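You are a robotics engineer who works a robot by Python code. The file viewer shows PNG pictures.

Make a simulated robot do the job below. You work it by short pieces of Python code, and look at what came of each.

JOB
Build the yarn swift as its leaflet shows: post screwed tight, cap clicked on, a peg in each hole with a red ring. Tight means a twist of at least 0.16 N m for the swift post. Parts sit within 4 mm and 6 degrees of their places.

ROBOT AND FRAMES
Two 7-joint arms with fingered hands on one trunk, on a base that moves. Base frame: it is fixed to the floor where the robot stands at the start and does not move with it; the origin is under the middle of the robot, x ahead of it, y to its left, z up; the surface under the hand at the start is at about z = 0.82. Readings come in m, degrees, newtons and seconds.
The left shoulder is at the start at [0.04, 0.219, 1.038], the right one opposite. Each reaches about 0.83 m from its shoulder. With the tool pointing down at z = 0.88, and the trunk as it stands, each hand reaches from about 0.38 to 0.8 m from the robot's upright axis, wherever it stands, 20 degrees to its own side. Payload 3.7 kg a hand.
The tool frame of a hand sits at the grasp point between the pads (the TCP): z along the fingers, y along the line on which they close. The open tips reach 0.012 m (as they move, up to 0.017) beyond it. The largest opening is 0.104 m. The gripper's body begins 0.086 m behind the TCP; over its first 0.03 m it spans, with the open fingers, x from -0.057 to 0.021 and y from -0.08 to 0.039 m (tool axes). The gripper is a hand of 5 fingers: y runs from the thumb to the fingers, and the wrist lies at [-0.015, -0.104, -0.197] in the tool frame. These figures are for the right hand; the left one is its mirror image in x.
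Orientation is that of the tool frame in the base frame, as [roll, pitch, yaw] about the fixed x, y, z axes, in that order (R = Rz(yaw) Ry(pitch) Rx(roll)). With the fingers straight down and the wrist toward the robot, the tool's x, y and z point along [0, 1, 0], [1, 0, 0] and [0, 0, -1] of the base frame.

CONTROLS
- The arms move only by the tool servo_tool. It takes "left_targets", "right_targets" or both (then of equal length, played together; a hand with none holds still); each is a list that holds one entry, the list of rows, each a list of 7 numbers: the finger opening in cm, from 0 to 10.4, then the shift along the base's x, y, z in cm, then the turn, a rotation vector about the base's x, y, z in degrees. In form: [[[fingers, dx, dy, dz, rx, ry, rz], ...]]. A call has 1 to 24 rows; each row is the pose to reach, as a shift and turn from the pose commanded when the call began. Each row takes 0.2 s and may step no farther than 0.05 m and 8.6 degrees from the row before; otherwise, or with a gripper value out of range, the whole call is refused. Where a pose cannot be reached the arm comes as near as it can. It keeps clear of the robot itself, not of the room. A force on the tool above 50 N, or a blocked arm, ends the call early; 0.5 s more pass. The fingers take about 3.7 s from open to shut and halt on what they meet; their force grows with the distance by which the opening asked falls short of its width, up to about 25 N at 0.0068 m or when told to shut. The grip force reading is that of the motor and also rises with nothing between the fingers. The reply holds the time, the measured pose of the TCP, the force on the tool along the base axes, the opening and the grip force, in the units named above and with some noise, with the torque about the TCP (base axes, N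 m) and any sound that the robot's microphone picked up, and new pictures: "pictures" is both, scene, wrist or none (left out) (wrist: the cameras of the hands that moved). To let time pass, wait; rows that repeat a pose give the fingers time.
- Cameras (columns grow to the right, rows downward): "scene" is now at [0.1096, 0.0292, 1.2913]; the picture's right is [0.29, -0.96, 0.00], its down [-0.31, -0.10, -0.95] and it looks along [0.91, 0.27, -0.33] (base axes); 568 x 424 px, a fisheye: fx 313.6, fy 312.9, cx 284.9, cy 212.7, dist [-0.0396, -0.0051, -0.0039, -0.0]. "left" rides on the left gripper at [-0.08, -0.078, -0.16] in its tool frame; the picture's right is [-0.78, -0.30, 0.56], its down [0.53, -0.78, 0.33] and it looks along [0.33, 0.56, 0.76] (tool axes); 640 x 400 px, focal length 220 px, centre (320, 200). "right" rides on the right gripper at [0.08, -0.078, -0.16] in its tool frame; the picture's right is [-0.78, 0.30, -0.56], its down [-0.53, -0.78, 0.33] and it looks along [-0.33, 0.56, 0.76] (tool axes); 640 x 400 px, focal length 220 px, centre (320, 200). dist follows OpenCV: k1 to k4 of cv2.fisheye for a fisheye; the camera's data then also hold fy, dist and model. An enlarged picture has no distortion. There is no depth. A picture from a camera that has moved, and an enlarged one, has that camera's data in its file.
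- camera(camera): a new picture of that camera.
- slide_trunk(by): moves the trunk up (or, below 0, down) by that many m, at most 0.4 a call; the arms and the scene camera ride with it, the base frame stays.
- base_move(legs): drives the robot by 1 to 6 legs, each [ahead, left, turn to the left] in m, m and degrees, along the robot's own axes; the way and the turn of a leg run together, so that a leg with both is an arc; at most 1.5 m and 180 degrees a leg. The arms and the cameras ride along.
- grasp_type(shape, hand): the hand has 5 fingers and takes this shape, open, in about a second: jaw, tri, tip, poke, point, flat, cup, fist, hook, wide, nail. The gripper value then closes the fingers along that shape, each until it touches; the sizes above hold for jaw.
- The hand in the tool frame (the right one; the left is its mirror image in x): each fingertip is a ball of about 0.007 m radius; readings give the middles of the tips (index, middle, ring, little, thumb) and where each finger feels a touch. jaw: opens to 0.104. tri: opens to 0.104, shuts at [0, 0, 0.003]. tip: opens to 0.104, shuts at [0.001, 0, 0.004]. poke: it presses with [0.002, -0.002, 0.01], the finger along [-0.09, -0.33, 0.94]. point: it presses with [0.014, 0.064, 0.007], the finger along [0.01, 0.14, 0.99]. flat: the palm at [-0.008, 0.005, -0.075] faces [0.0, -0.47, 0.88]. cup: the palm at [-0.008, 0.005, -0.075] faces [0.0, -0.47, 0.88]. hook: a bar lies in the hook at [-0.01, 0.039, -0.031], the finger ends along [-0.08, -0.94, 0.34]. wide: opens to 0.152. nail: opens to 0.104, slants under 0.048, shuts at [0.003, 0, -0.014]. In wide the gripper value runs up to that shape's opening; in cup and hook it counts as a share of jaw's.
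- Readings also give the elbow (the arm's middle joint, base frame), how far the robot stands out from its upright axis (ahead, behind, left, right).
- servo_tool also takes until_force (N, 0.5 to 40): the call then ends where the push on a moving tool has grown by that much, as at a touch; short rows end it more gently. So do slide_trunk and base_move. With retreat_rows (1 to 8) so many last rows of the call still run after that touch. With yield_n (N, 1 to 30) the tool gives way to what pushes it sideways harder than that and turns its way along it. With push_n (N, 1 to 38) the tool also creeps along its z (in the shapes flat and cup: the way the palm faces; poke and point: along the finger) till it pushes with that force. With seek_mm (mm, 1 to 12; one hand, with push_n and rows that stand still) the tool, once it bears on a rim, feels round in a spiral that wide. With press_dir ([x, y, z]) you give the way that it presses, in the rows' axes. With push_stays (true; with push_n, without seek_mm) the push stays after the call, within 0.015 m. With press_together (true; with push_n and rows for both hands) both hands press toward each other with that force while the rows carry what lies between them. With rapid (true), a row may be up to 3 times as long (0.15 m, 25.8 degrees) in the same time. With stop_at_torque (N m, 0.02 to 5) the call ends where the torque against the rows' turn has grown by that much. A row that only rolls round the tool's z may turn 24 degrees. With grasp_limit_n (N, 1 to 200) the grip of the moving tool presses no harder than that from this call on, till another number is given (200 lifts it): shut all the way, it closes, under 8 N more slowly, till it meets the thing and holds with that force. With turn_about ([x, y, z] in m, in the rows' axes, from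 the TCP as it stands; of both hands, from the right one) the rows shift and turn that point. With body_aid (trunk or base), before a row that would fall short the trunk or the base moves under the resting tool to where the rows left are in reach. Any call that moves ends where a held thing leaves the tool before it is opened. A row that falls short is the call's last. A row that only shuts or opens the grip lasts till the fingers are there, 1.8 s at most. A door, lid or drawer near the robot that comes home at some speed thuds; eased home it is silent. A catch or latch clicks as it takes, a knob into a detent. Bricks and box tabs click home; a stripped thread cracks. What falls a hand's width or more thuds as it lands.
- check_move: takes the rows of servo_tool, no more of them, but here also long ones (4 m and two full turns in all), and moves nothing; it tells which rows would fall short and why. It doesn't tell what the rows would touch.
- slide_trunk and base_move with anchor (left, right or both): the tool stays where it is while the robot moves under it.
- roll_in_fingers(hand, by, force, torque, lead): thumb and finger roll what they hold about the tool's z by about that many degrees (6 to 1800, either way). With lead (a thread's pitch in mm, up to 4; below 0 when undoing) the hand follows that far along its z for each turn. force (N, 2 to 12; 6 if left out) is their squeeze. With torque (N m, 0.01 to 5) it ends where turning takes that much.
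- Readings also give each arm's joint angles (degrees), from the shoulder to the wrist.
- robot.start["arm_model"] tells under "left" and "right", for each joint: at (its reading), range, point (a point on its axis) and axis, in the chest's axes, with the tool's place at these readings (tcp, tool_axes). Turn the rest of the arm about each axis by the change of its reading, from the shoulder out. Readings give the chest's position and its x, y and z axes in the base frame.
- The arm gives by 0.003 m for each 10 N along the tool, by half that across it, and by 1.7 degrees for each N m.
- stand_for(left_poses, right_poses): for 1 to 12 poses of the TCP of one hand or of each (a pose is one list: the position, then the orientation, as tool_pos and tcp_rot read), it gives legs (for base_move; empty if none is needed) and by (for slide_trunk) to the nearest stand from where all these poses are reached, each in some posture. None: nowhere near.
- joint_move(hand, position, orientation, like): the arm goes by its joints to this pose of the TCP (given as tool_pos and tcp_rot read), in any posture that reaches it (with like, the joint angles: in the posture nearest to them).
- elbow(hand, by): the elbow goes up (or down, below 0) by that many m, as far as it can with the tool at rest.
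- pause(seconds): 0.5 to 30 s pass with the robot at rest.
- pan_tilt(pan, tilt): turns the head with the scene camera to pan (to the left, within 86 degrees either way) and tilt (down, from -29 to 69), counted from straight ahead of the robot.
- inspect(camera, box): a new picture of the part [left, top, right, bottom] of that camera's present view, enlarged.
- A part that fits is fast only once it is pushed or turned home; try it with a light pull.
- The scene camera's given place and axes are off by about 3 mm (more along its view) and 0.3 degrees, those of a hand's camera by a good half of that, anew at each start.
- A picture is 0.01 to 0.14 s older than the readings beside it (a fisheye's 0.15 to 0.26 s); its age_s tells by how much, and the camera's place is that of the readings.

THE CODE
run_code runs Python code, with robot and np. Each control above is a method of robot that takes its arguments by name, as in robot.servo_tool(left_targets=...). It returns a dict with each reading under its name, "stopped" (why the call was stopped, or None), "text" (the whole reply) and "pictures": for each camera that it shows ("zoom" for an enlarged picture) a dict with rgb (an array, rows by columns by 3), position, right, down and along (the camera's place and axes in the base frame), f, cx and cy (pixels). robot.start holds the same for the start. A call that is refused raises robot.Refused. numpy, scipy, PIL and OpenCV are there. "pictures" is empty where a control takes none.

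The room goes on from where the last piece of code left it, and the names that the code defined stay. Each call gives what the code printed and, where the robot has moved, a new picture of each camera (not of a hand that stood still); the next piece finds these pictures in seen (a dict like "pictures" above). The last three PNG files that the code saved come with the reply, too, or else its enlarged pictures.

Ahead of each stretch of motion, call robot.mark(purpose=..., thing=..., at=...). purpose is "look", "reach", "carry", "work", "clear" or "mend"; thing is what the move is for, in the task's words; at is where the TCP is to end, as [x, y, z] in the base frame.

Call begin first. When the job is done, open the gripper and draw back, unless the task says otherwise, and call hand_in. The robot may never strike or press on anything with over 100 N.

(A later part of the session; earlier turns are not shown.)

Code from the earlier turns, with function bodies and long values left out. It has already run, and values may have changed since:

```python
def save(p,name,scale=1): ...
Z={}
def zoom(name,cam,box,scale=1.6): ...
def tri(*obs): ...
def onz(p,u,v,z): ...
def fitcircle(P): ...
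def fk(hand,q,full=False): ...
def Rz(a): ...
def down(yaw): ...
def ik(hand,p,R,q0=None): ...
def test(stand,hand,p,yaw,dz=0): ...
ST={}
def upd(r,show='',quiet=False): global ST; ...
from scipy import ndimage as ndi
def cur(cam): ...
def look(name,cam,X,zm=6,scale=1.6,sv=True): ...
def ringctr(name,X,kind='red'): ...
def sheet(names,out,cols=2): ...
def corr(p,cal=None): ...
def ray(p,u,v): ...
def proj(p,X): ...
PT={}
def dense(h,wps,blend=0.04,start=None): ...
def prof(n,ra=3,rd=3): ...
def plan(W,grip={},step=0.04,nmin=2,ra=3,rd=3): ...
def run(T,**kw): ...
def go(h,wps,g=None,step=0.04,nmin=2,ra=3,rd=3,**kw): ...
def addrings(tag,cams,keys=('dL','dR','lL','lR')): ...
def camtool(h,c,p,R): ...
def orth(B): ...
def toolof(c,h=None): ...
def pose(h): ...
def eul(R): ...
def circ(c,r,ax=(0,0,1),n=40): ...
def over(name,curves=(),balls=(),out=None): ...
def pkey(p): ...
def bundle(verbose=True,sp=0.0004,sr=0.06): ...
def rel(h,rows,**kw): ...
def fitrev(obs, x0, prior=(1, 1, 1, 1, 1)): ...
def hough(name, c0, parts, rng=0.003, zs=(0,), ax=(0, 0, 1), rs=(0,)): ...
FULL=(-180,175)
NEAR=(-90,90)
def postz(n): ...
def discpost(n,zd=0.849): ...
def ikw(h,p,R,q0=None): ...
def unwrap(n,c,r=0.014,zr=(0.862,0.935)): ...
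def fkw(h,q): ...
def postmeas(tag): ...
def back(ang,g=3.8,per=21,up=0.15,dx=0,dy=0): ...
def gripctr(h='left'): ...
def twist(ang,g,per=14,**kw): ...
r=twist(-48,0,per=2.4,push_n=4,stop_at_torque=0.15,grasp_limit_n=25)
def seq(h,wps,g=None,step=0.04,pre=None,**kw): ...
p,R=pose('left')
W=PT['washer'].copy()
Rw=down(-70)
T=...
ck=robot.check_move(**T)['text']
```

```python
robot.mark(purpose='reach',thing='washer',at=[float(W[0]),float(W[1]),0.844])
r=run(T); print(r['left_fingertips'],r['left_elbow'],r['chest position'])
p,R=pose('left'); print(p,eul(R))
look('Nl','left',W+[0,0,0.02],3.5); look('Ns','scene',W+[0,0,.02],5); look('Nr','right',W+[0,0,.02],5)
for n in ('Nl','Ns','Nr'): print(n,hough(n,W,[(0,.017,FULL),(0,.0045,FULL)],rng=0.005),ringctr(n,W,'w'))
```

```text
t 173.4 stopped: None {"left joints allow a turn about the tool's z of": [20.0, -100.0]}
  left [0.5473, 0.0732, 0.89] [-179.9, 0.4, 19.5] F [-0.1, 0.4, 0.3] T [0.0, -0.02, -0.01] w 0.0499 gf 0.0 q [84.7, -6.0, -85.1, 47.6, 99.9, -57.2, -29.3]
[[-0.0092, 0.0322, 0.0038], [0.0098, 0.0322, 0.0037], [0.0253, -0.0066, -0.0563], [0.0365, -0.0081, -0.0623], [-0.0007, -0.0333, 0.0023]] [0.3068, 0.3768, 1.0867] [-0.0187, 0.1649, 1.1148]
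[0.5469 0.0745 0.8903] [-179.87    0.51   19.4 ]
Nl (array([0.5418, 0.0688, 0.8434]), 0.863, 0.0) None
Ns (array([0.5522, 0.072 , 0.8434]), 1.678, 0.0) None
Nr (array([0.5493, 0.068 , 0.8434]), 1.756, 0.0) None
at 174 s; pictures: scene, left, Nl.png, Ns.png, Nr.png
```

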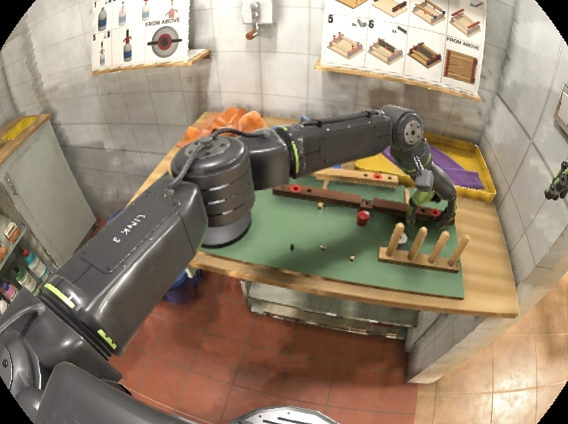

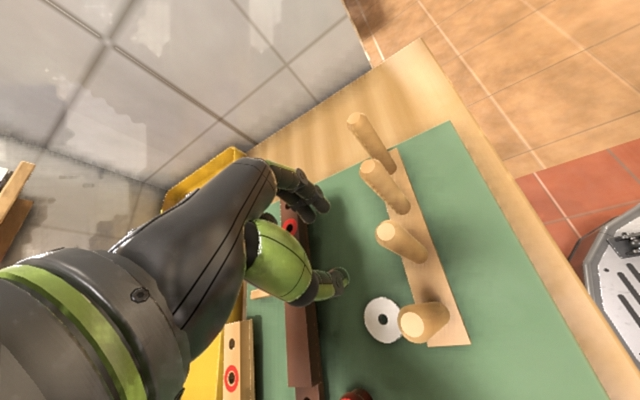

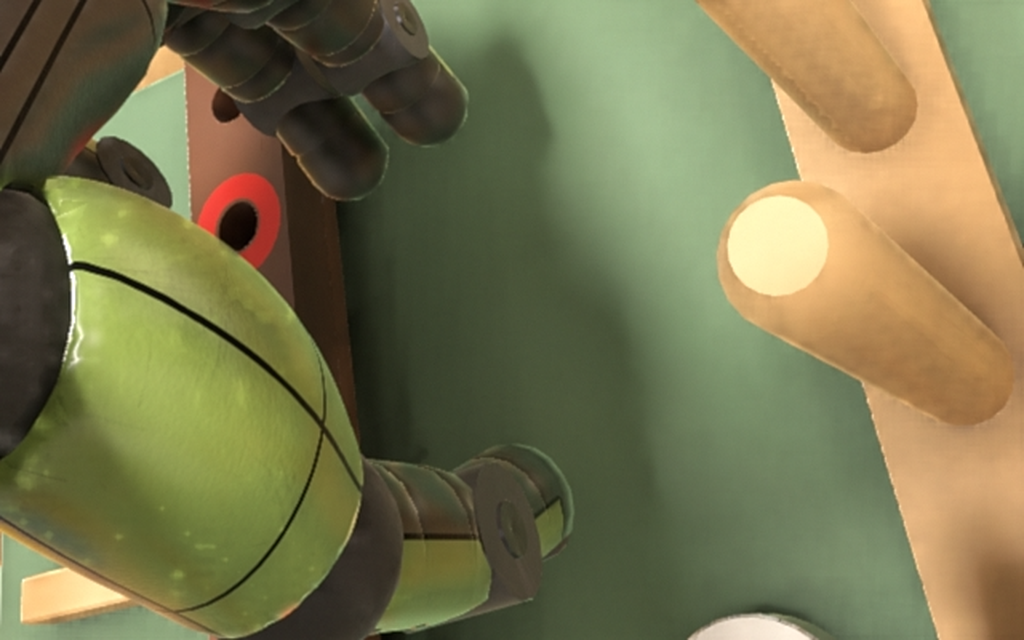

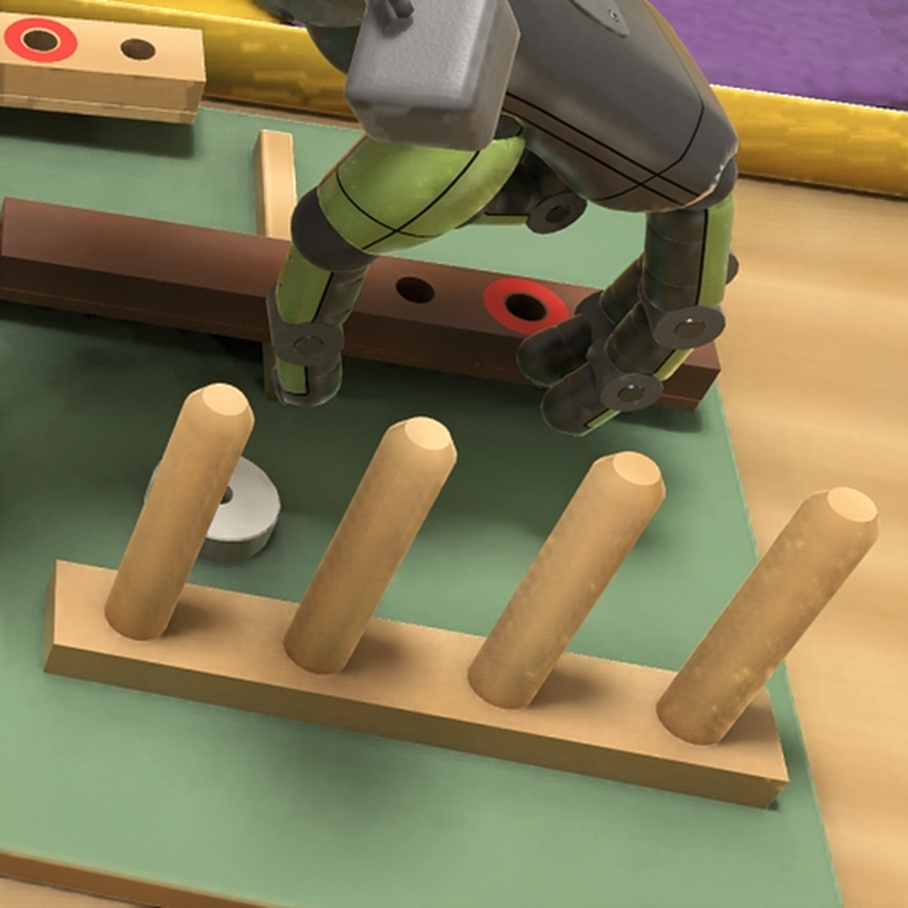

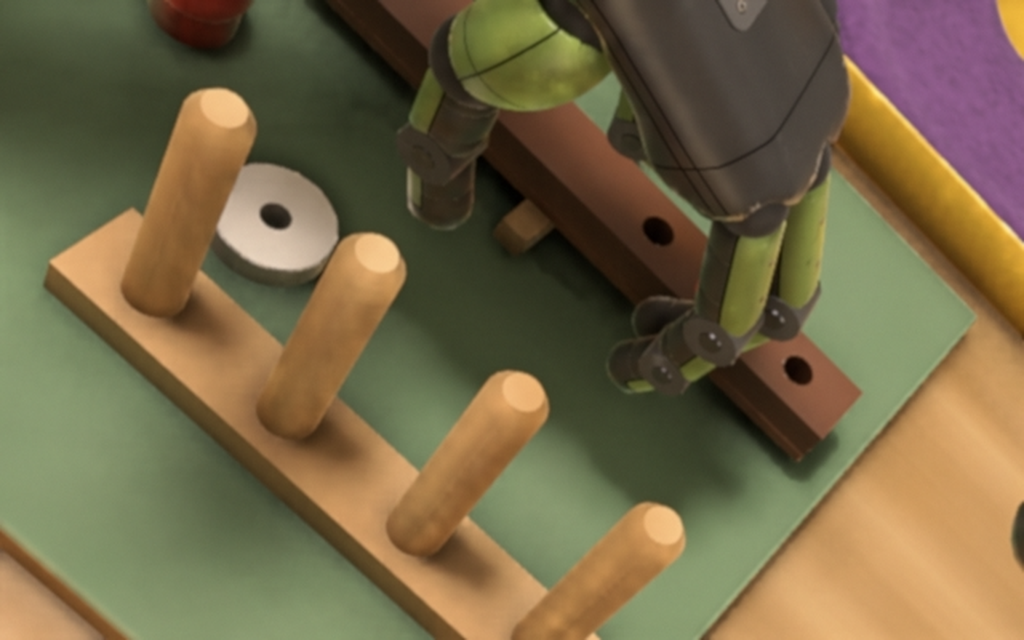

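```python
W=onz('Nr',275,216,0.8434); print(W)
look('Ol','left',W,3.5); look('Os','scene',W,5); look('Or','right',W,5,sv=False)
for n in ('Ol','Os','Or'): print(n,hough(n,W,[(0,.017,FULL),(0,.0045,FULL)],rng=0.005))
print('peg1',tri(('Ns',226,401),('Nr',222,107)),'peg2',tri(('Ns',427,434),('Nr',376,253),('Nl',778,245)),'peg3',tri(('Ns',636,468),('Nr',522,391)),'peg4',tri(('Ns',851,504),('Nr',661,523)))
print([ (k,PT[k]) for k in('peg1','peg2','peg3','peg4')])
```

```text
[0.5222 0.1352 0.8434]
Ol (array([0.5191, 0.1374, 0.8434]), 6.925, 0.0)
Os (array([0.518 , 0.1368, 0.8434]), 1.62, 0.0)
Or (array([0.5223, 0.1352, 0.8434]), 6.458, 0.0)
peg1 (array([0.4754, 0.1305, 0.9327]), array([0.8882, 0.8882])) peg2 (array([0.4815, 0.0866, 0.9317]), array([0.9056, 1.0635, 1.3068])) peg3 (array([0.4874, 0.0414, 0.9324]), array([0.706, 0.706])) peg4 (array([ 0.4928, -0.003 ,  0.9327]), array([0.7607, 0.7607]))
[('peg1', array([0.476 , 0.1306, 0.9307])), ('peg2', array([0.4814, 0.0858, 0.9312])), ('peg3', array([0.4869, 0.0412, 0.9311])), ('peg4', array([ 0.4921, -0.0031,  0.9314]))]
at 174 s; pictures: Ol.png, Os.png
```

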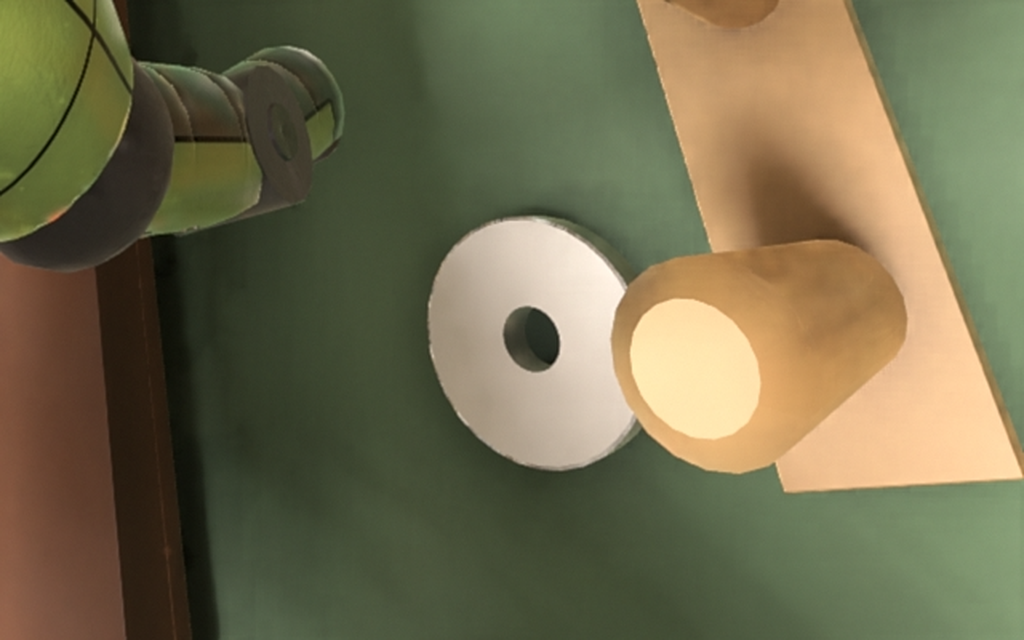

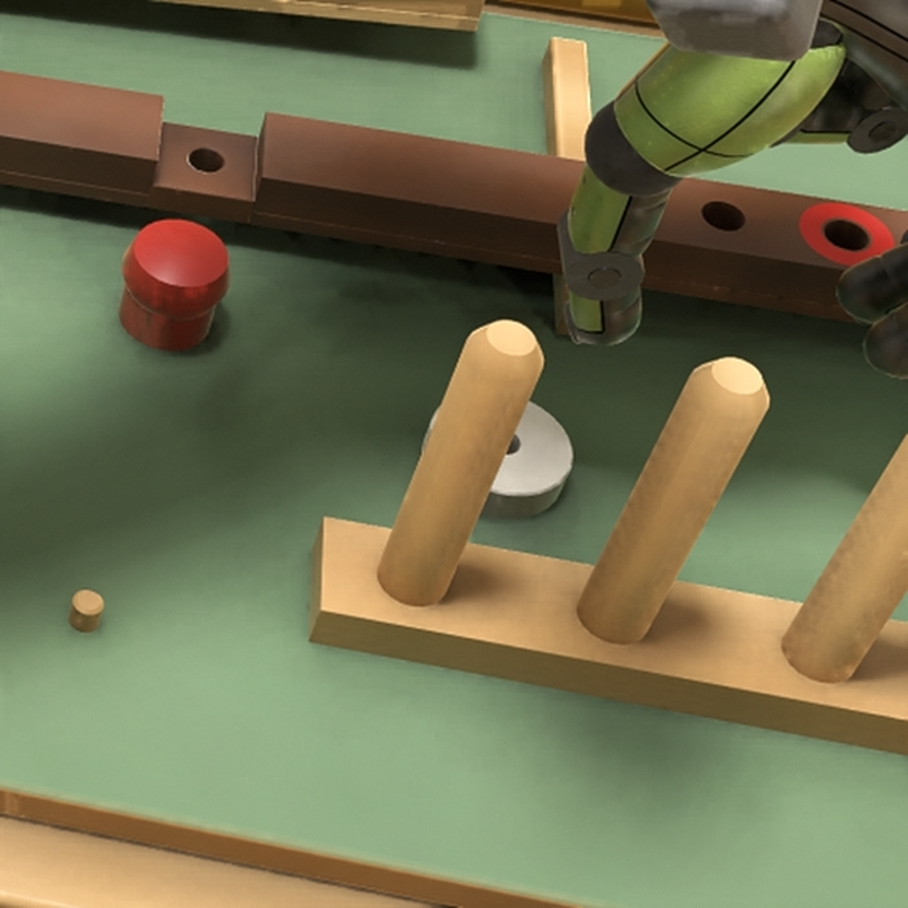

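```python
W=np.array([0.5191,0.1374,0.8434]); Rw=down(-70.5)
robot.mark(purpose='reach',thing='washer',at=[float(W[0]),float(W[1]),0.844])
r=go('left',[(W+[0.001,0,0.035],Rw,0.02),(W+[0,0,0.016],Rw)],step=0.02,ra=2)
p,R=pose('left'); print(p,eul(R))
look('Pl','left',W,3.5); look('Pr','right',W,5)
for n in ('Pl','Pr'): 
    d=hough(n,W,[(0,.017,FULL),(0,.0045,FULL)],rng=0.005); print(n,d,R.T@(d[0]-p))
d=hough('Pl',W,[(0,.017,FULL)],rng=0.005,zs=np.arange(-.004,.0041,.0005)); print(d,R.T@(d[0]-p))
```

```text
t 175.7 stopped: None {"left joints allow a turn about the tool's z of": [40.0, -130.0]}
  left [0.5212, 0.1372, 0.8574] [-179.8, 0.0, 19.6] F [0.6, 0.3, 0.7] T [0.02, 0.0, 0.03] w 0.0499 gf 0.0 q [82.1, 8.8, -88.3, 67.4, 96.7, -52.8, -24.1]
[0.5205 0.1386 0.8593] [-179.75   -0.07   19.56]
Pl (array([0.5179, 0.1402, 0.8434]), 5.778, 0.0) [-0.002  -0.0023  0.0159]
Pr (array([0.5207, 0.1387, 0.8434]), 4.961, 0.0) [0.0002 0.     0.0159]
(array([0.5178, 0.1403, 0.8434]), 5.922, 0.0) [-0.002  -0.0025  0.0159]
at 176 s; pictures: scene, left, Pl.png, Pr.png
```

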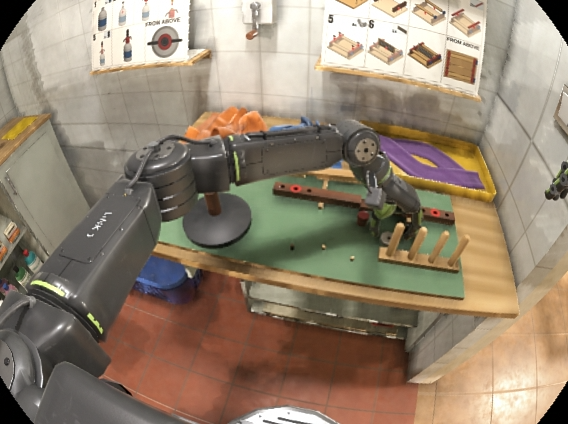

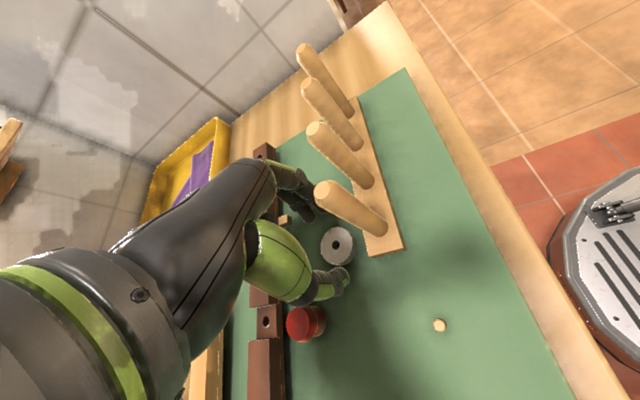

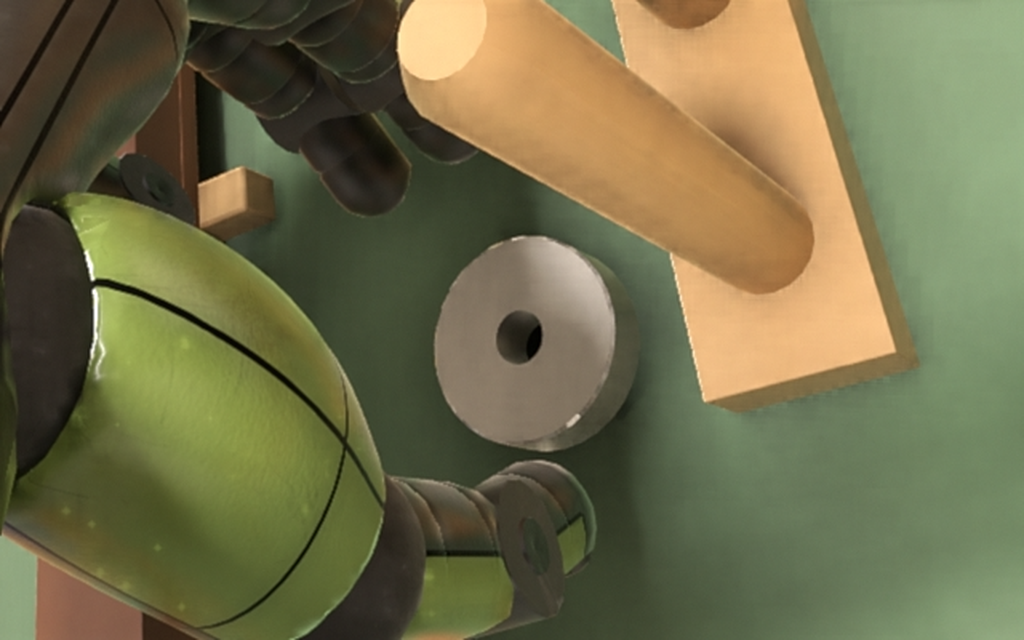

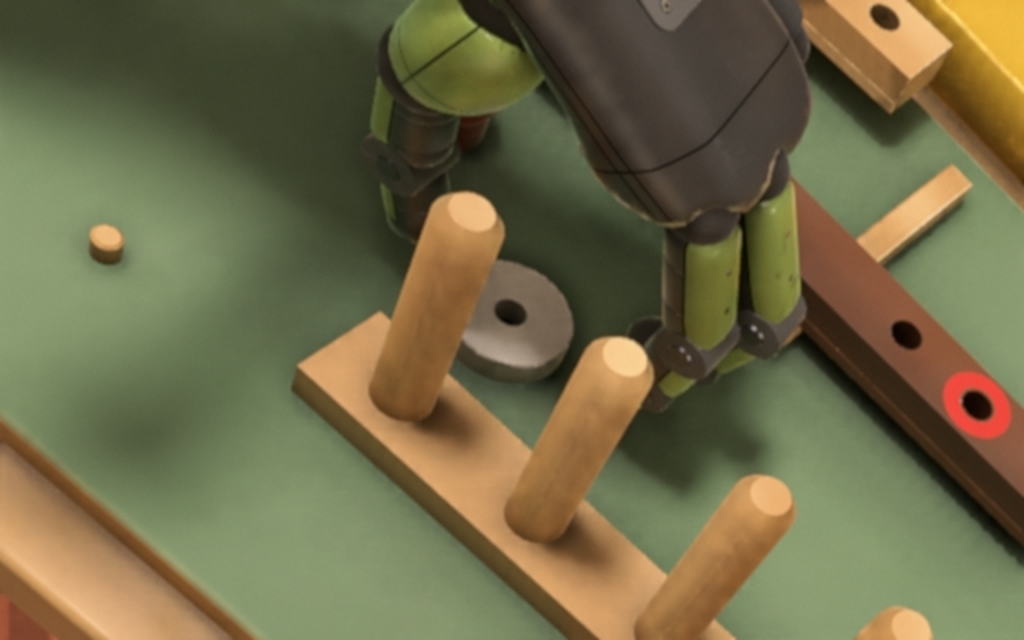

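```python
p,R=pose('left'); look('Pl','left',W,3.5,sv=False)
d=hough('Pl',W,[(0,.017,FULL),(0,.0045,FULL)],rng=0.006)[0]; t=R.T@(d-p); print(p,d,t)
if np.linalg.norm(t[:2]-[-.002,-.0024])<0.001:
    e=R@[t[0],t[1]-0.0008,0]*100
    r=rel('left',[[4.6,e[0]*.7,e[1]*.7,-0.3],[4.6,e[0],e[1],-0.7],[4.6,e[0],e[1],-1.1],[4.6,e[0],e[1],-1.35],[4.6,e[0],e[1],-1.5]],until_force=3)
    p,R=pose('left'); look('Ql','left',W,3.5)
    d=hough('Ql',d,[(0,.017,FULL)],rng=0.004,zs=np.arange(-.004,.0041,.0005)); print(p,d,R.T@(d[0]-p))
    look('Qs','scene',W,6)
```

```text
[0.5205 0.1386 0.8593] [0.5179 0.1402 0.8434] [-0.002  -0.0023  0.0159]
t 176.9 stopped: None {'left_touch': [[-0.0132, 0.0307, 0.0121], None, None, None, None], "left joints allow a turn about the tool's z of": [40.0, -130.0]}
  left [0.5174, 0.1393, 0.8431] [-179.8, 0.0, 19.6] F [-0.5, -0.3, 1.7] T [-0.06, -0.02, -0.02] w 0.0461 gf 0.1 q [80.6, 9.4, -88.8, 68.2, 95.5, -51.5, -23.9]
[0.5176 0.139  0.8446] (array([0.5187, 0.139 , 0.8424]), 5.703, 0.0) [0.001  0.0003 0.0022]
at 177 s; pictures: scene, left, Ql.png, Qs.png
```

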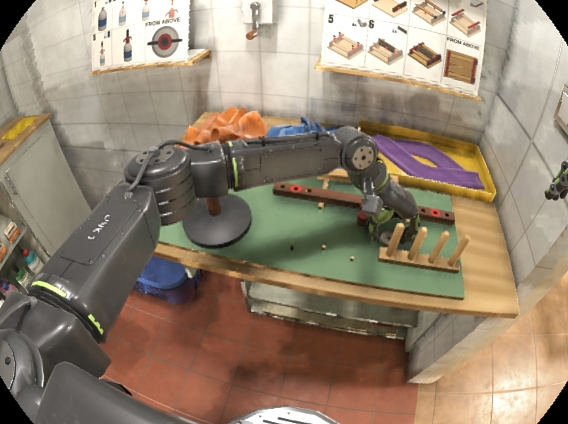

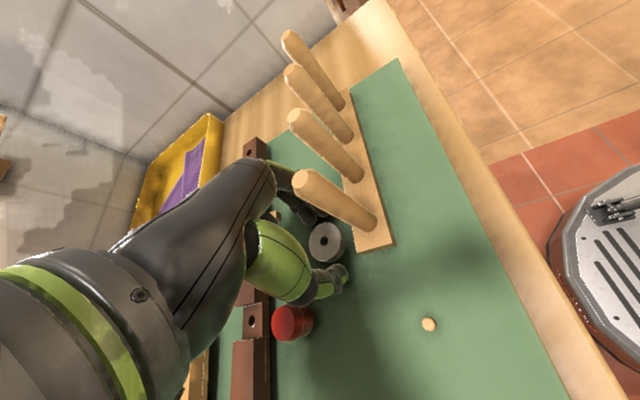

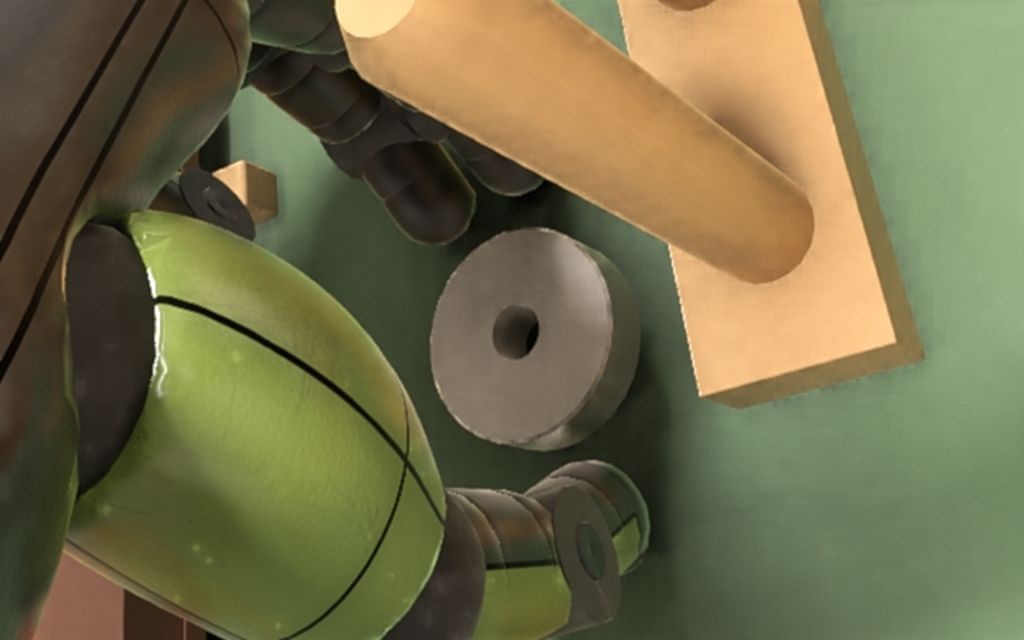

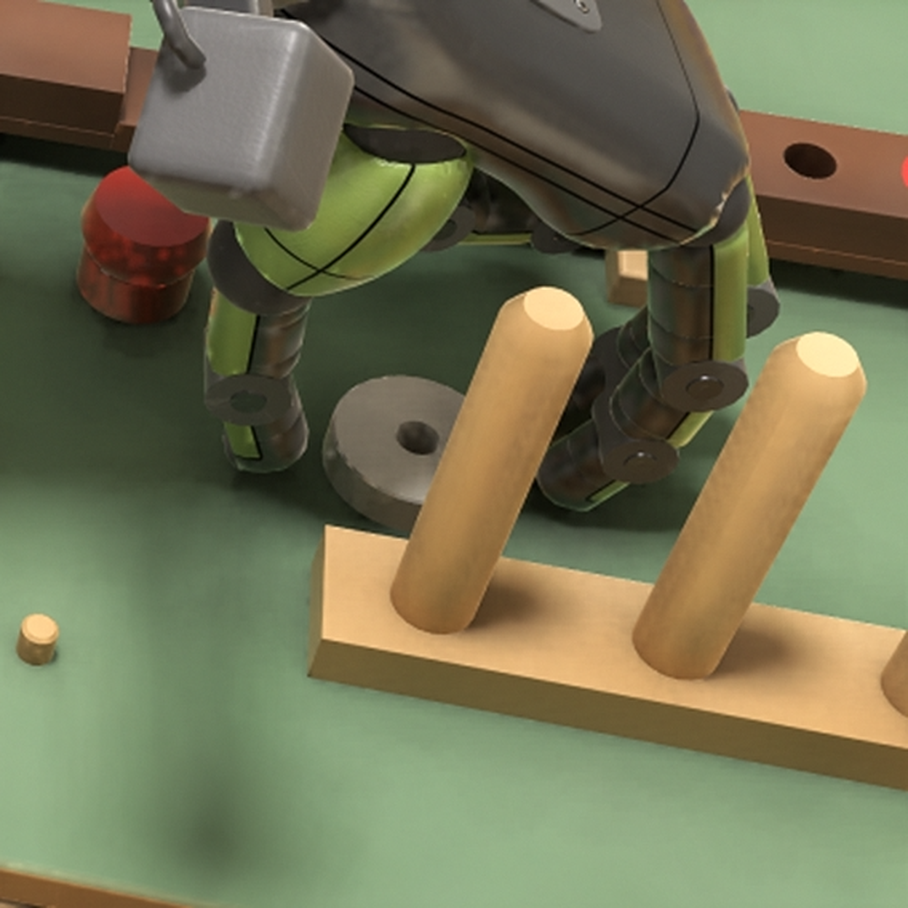

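```python
r=rel('left',[[0,0,0,0],[0,0,0,0]],grasp_limit_n=10); print(r['left_fingertips'])
p,R=pose('left'); look('Ql','left',W,3.5)
d=hough('Ql',p+R@[0,0,0.002],[(0,.017,FULL)],rng=0.004,zs=np.arange(-.004,.0041,.0005)); print(p,d,R.T@(d[0]-p))
```

```text
t 179.0 stopped: None {'left_mean force': [0.58, -0.88, 2.06], 'left_touch': [[-0.006, 0.013, 0.0036], [0.007, 0.0139, 0.0042], None, None, [0.0002, -0.0183, 0.0039]], 'right_mean force': [-0.11, 0.03, -0.02], "left joints allow a turn about the tool's z of": [40.0, -130.0]}
  left [0.5171, 0.1391, 0.843] [-179.8, 0.0, 19.6] F [1.1, -1.1, 1.7] T [-0.02, -0.01, -0.02] w 0.0255 gf 10.2 q [80.6, 9.3, -88.8, 68.2, 95.5, -51.6, -23.9]
[[-0.0092, 0.0156, 0.0046], [0.0078, 0.0188, 0.0038], [0.0236, -0.0069, -0.0607], [0.0363, -0.0087, -0.0669], [0.0002, -0.022, 0.0035]]
[0.5172 0.1388 0.8445] (array([0.5189, 0.1405, 0.8425]), 4.032, 0.0) [ 0.0021 -0.001   0.002 ]
at 179 s; pictures: scene, left, Ql.png
```

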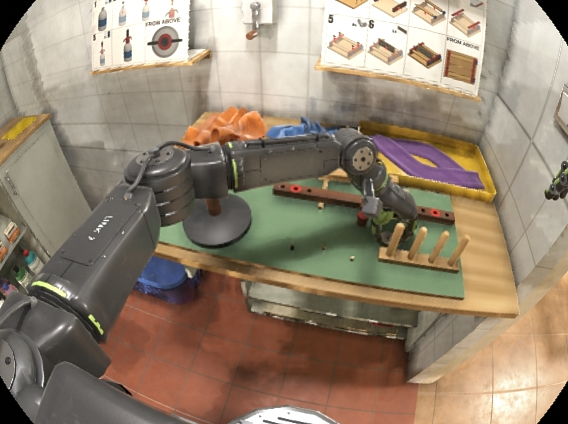

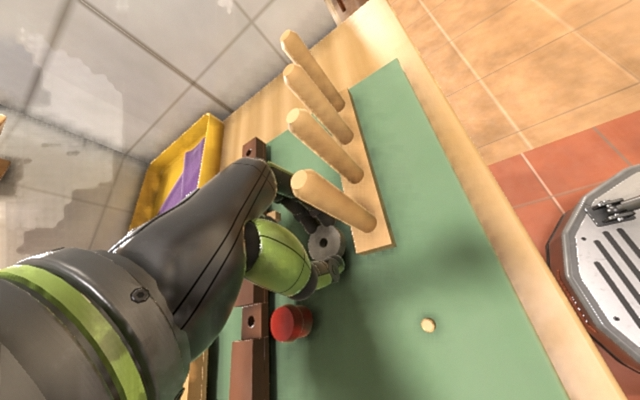

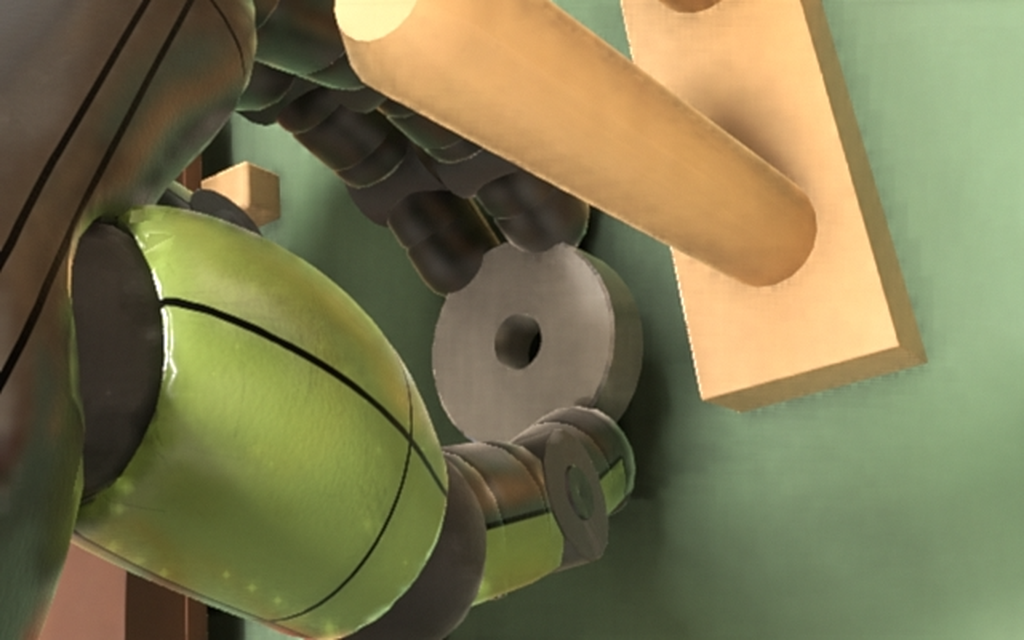

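```python
C=np.array([0.4432,0.4922]); AZ=0.9668; Rs=down(-48); wt=np.array([0.0021,-0.001,0.012])
p,R=pose('left'); tg=np.r_[C,AZ+0.011]-Rs@wt
robot.mark(purpose='carry',thing='washer',at=[float(C[0]),float(C[1]),0.937])
r=go('left',[(p+[0.004,0.003,0.12],None,0.05),(tg+[0.005,-0.03,0.025],Rs,0.04),(tg,Rs)],step=0.036,ra=4,rd=4)
p,R=pose('left'); print(tg,p,eul(R))
look('Rl','left',[*C,AZ],4); look('Rs','scene',[*C,AZ-0.005],6)
zz=np.arange(-.003,.0031,.0005)
d=hough('Rl',p+R@[0.002,-0.001,0.002],[(0,.017,FULL),(0,.0045,FULL)],rng=0.003,zs=zz); print('washer',d,R.T@(d[0]-p))
print('washer s',hough('Rs',d[0],[(0,.017,FULL),(0,.0045,FULL),(-.01,.017,NEAR)],rng=0.005))
for n in ('Rl','Rs'): print(n,'post',hough(n,[*C,0.925],[(0,.014,(-110,110))],rng=0.005))
```

```text
t 183.4 stopped: None {'left_touch': [[-0.007, 0.0119, 0.0041], [0.0075, 0.0141, 0.0036], None, None, [0.0015, -0.0177, 0.0031]], "left joints allow a turn about the tool's z of": [140.0, -200.0]}
  left [0.4415, 0.4869, 0.9879] [179.4, -0.1, 42.2] F [0.8, 0.7, -0.9] T [-0.01, 0.01, -0.01] w 0.0249 gf 9.6 q [91.4, 63.9, -79.2, 96.9, 106.2, -66.9, -23.1]
[0.4423 0.4901 0.9898] [0.4411 0.4868 0.9882] [179.57  -0.2   42.21]
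washer (array([0.444 , 0.4889, 0.9837]), 3.884, 0.0) [0.0035 0.0004 0.0045]
washer s (array([0.4458, 0.4928, 0.9837]), 3.74, 0.0)
Rl post (array([0.4421, 0.4918, 0.925 ]), 2.634, 0.0)
Rs post (array([0.4431, 0.4924, 0.925 ]), 4.465, 0.0)
at 183 s; pictures: scene, left, Rl.png, Rs.png
```

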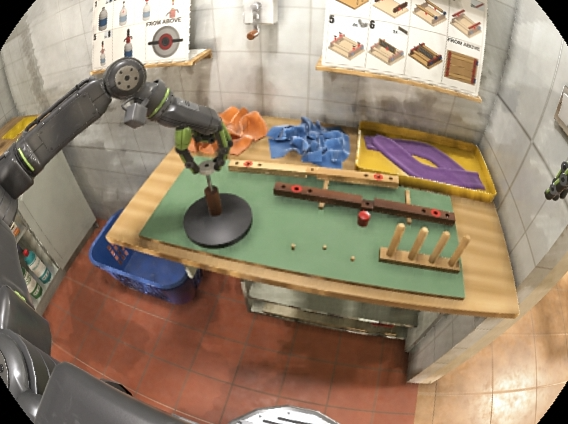

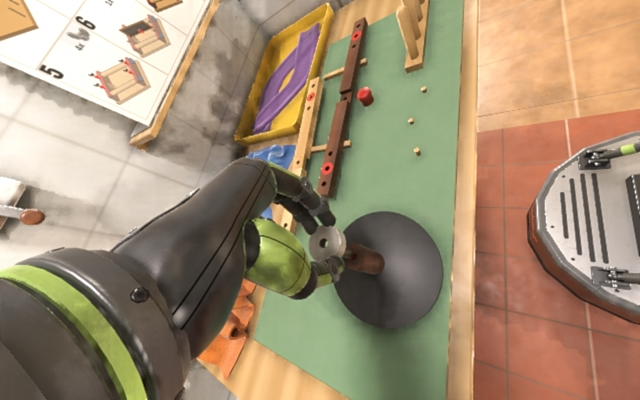

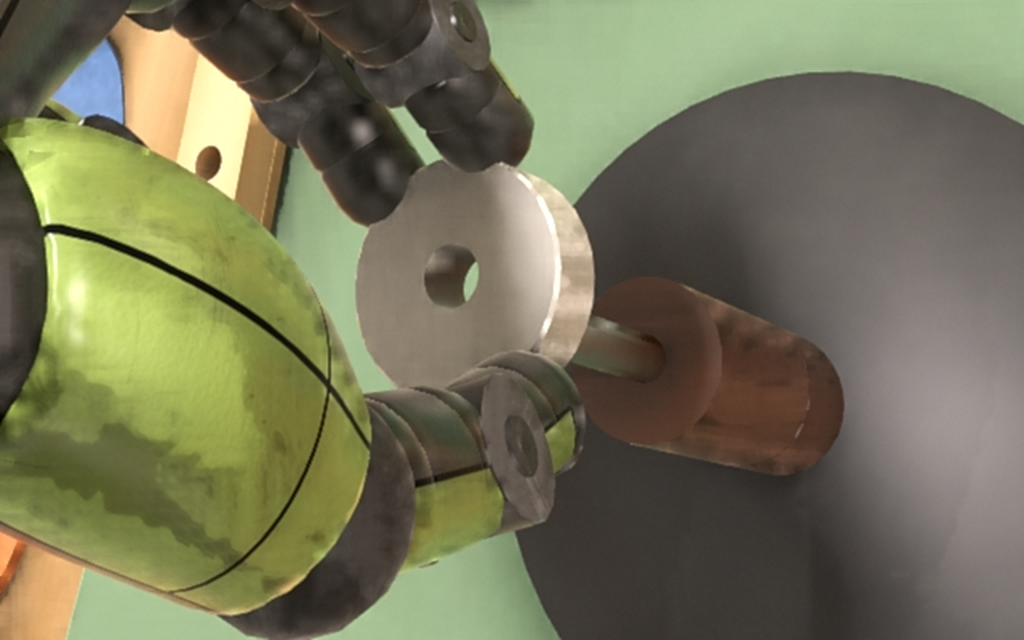

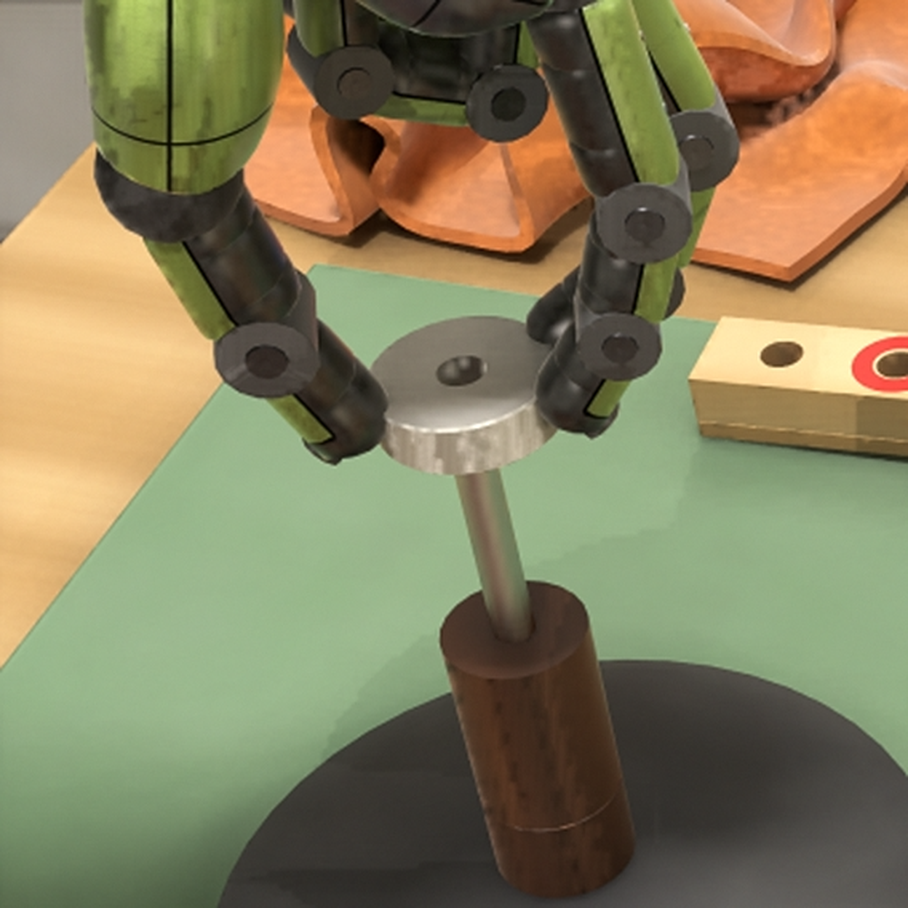

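```python
from scipy.optimize import minimize
def reg(n,meas,true):
    p=Z[n]; p['position']=p['position']+np.r_[np.array(true)[:2]-np.array(meas)[:2],0]
def joint(spec,c0,tilt0=(0,0),free_tilt=True,spread=0.0015,n=12):
    # spec: {picture:[(h,r,arc)]}; one rigid body of revolution fitted to the edges of all pictures
    D=[]
    for name,parts in spec.items():
        q=corr(Z[name]); im=ndi.gaussian_filter(q['rgb'].astype(np.float32),(1.0,1.0,0)); gy,gx=np.gradient(im,axis=(0,1))
        HRT=np.array([(h,r,t) for h,r,arc in parts for t in np.radians(np.linspace(*arc,max(12,int((arc[1]-arc[0])/5))))])
        D.append((q,np.array([q['right'],q['down'],q['along']]),gx,gy,HRT))
    def score(x):
        c=np.array(c0)+x[:3]*0.001; ax=np.r_[np.array(tilt0)+(x[3:]*0.02 if free_tilt else 0),1.]; ax/=np.linalg.norm(ax); s=0
        for q,B,gx,gy,H in D:
            a=q['position']-c; a-=ax*(a@ax); a/=np.linalg.norm(a); b=np.cross(ax,a); ct,st=np.cos(H[:,2:]),np.sin(H[:,2:])
            P=c+ax*H[:,:1]+H[:,1:2]*(a*ct+b*st)
            def pj(X): d=(X-q['position'])@B.T; return np.c_[q['cx']+q['f']*d[:,0]/d[:,2],q['cy']+q['f']*d[:,1]/d[:,2]]
            uv=pj(P); t=pj(P+(-a*st+b*ct)*1e-4)-uv; t/=np.linalg.norm(t,axis=1)[:,None]
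            g=[np.stack([ndi.map_coordinates(G[...,k],[uv[:,1],uv[:,0]],order=1) for k in range(3)],1) for G in (gx,gy)]
            s+=np.sqrt(np.linalg.norm(g[0]*t[:,1:]-g[1]*t[:,:1],axis=1)).mean()
        return -s
    rg=np.random.default_rng(0); best=None
    for i in range(n):
        x0=rg.normal(size=5)*spread*1000*(i>0); s=minimize(score,x0,method='Nelder-Mead',options=dict(initial_simplex=np.vstack([x0,x0+np.eye(5)*0.8]),xatol=0.02,fatol=1e-3))
        if best is None or s.fun<best.fun: best=s
    return np.array(c0)+best.x[:3]*0.001,np.array(tilt0)+best.x[3:]*0.02*free_tilt,round(-best.fun,2)
reg('Rl',[0.4421,0.4918],C); reg('Rs',[0.4431,0.4924],C)
WP=[(0,.017,FULL),(0,.0045,FULL),(-.01,.017,NEAR)]
c,t,s=joint({'Rl':WP,'Rs':WP},[.4428,.4897,.987]); print(c,np.degrees(t),s)
for n in ('Rl','Rs'): over(n,[circ(c,.017,[*t,1]),circ(c,.0045,[*t,1]),circ(c-0.01*np.r_[t,1],.017,[*t,1]),circ([*C,AZ],.004),circ([*C,.925],.014),circ([*C,.925],.004)])
```

```text
[0.4425 0.4897 0.9871] [1.5494 2.1639] 7.43
at 183 s; pictures: Rl.png, Rs.png
```

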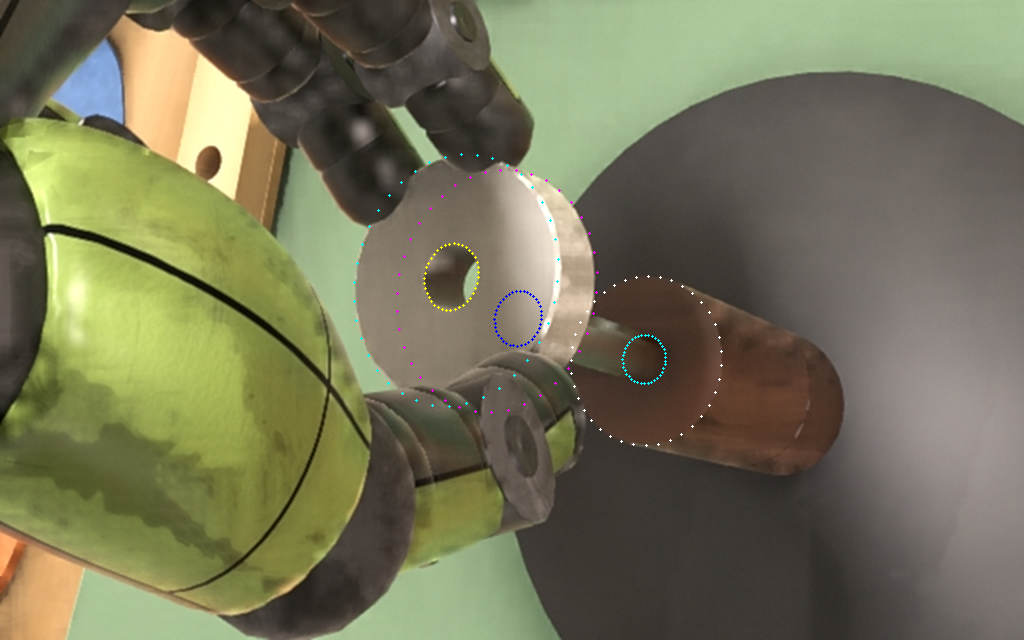

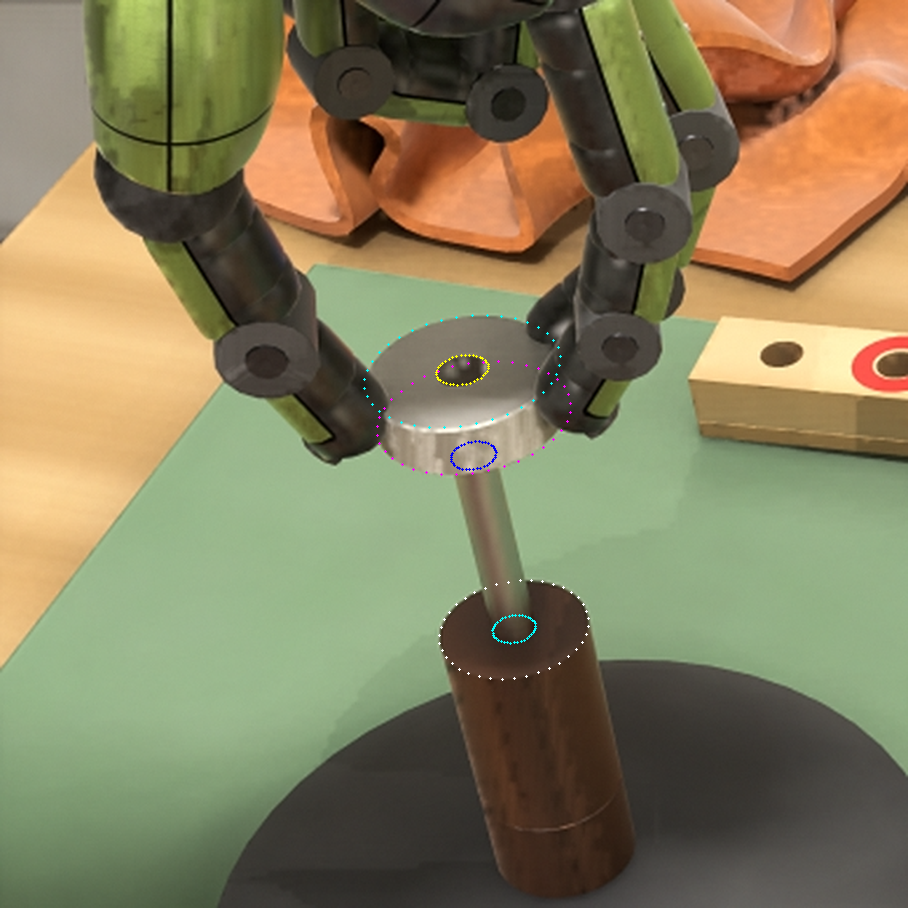

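```python
pr,Rr=toolof(Z['Rl']); wt=Rr.T@(c-0.01*np.r_[t*0.7,1]-pr); print(wt)
r=rel('left',[[0,.06,.17,-.3,.8,-.4],[0,.08,.26,-.7,1.4,-.8]])
p,R=pose('left')
look('Sl','left',[*C,AZ],4); look('Ss','scene',[*C,AZ-0.005],6)
for n in ('Sl','Ss'):
    m=hough(n,[*C,0.925],[(0,.014,(-110,110))],rng=0.005); print(m); reg(n,m[0],C)
pr,Rr=toolof(Z['Sl']); print('by hand camera',pr+Rr@wt)
c,t,s=joint({'Sl':WP,'Ss':WP},pr+Rr@wt+[0,0,0.01]); print(c,np.degrees(t),s)
e=C-((pr+Rr@wt)[:2]+c[:2]-0.01*t)/2; print('off',e)
if np.linalg.norm(e)<0.0012:
    r=rel('left',[[0,e[0]*100,e[1]*100,-z] for z in (0.1,0.25,0.4,0.6,0.9,1.3,1.8,2.3,2.8,3.3,3.8,4.1,4.35)],until_force=3)
    look('Tl','left',[*C,0.94],4); look('Ts','scene',[*C,0.94],6)
```

```text
[ 0.0015 -0.0016  0.011 ]
t 184.2 stopped: None {'left_touch': [[-0.0072, 0.0118, 0.0038], [0.008, 0.0134, 0.005], None, None, [0.0005, -0.0162, 0.0037]], "left joints allow a turn about the tool's z of": [140.0, -200.0]}
  left [0.4438, 0.491, 0.9814] [-179.8, -1.7, 42.3] F [-0.2, -0.1, 0.5] T [0.0, 0.05, 0.02] w 0.0249 gf 10.8 q [91.1, 64.0, -79.6, 97.4, 104.3, -66.4, -23.3]
(array([0.4418, 0.4919, 0.925 ]), 3.002, 0.0)
(array([0.443 , 0.4924, 0.925 ]), 4.645, 0.0)
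by hand camera [0.4449 0.4931 0.9695]
[0.4439 0.4926 0.9819] [3.6567 0.6521] 6.15
off [-0.0009 -0.0006]
t 185.8 stopped: stopped in row 6 (left hand): the force on the tool changed by as much as was asked; the commanded pose now lies on the row's line, as far along as the tool got {'left_touch': [[-0.0062, 0.0121, 0.0042], [0.0084, 0.0138, 0.0045], None, None, [0.0012, -0.016, 0.0023]], "left joints allow a turn about the tool's z of": [140.0, -200.0], 'stopped in row 6 (left hand)': "the force on the tool changed by as much as was asked; the commanded pose now lies on the row's line, as far along as the tool got"}
  left [0.445, 0.4908, 0.9779] [-179.8, -1.7, 42.3] F [0.3, 0.5, 1.5] T [-0.02, 0.01, 0.01] w 0.0252 gf 10.2 q [90.5, 64.0, -79.5, 97.4, 104.1, -66.0, -23.5]
at 186 s; pictures: scene, left, Ss.png, Tl.png, Ts.png
```

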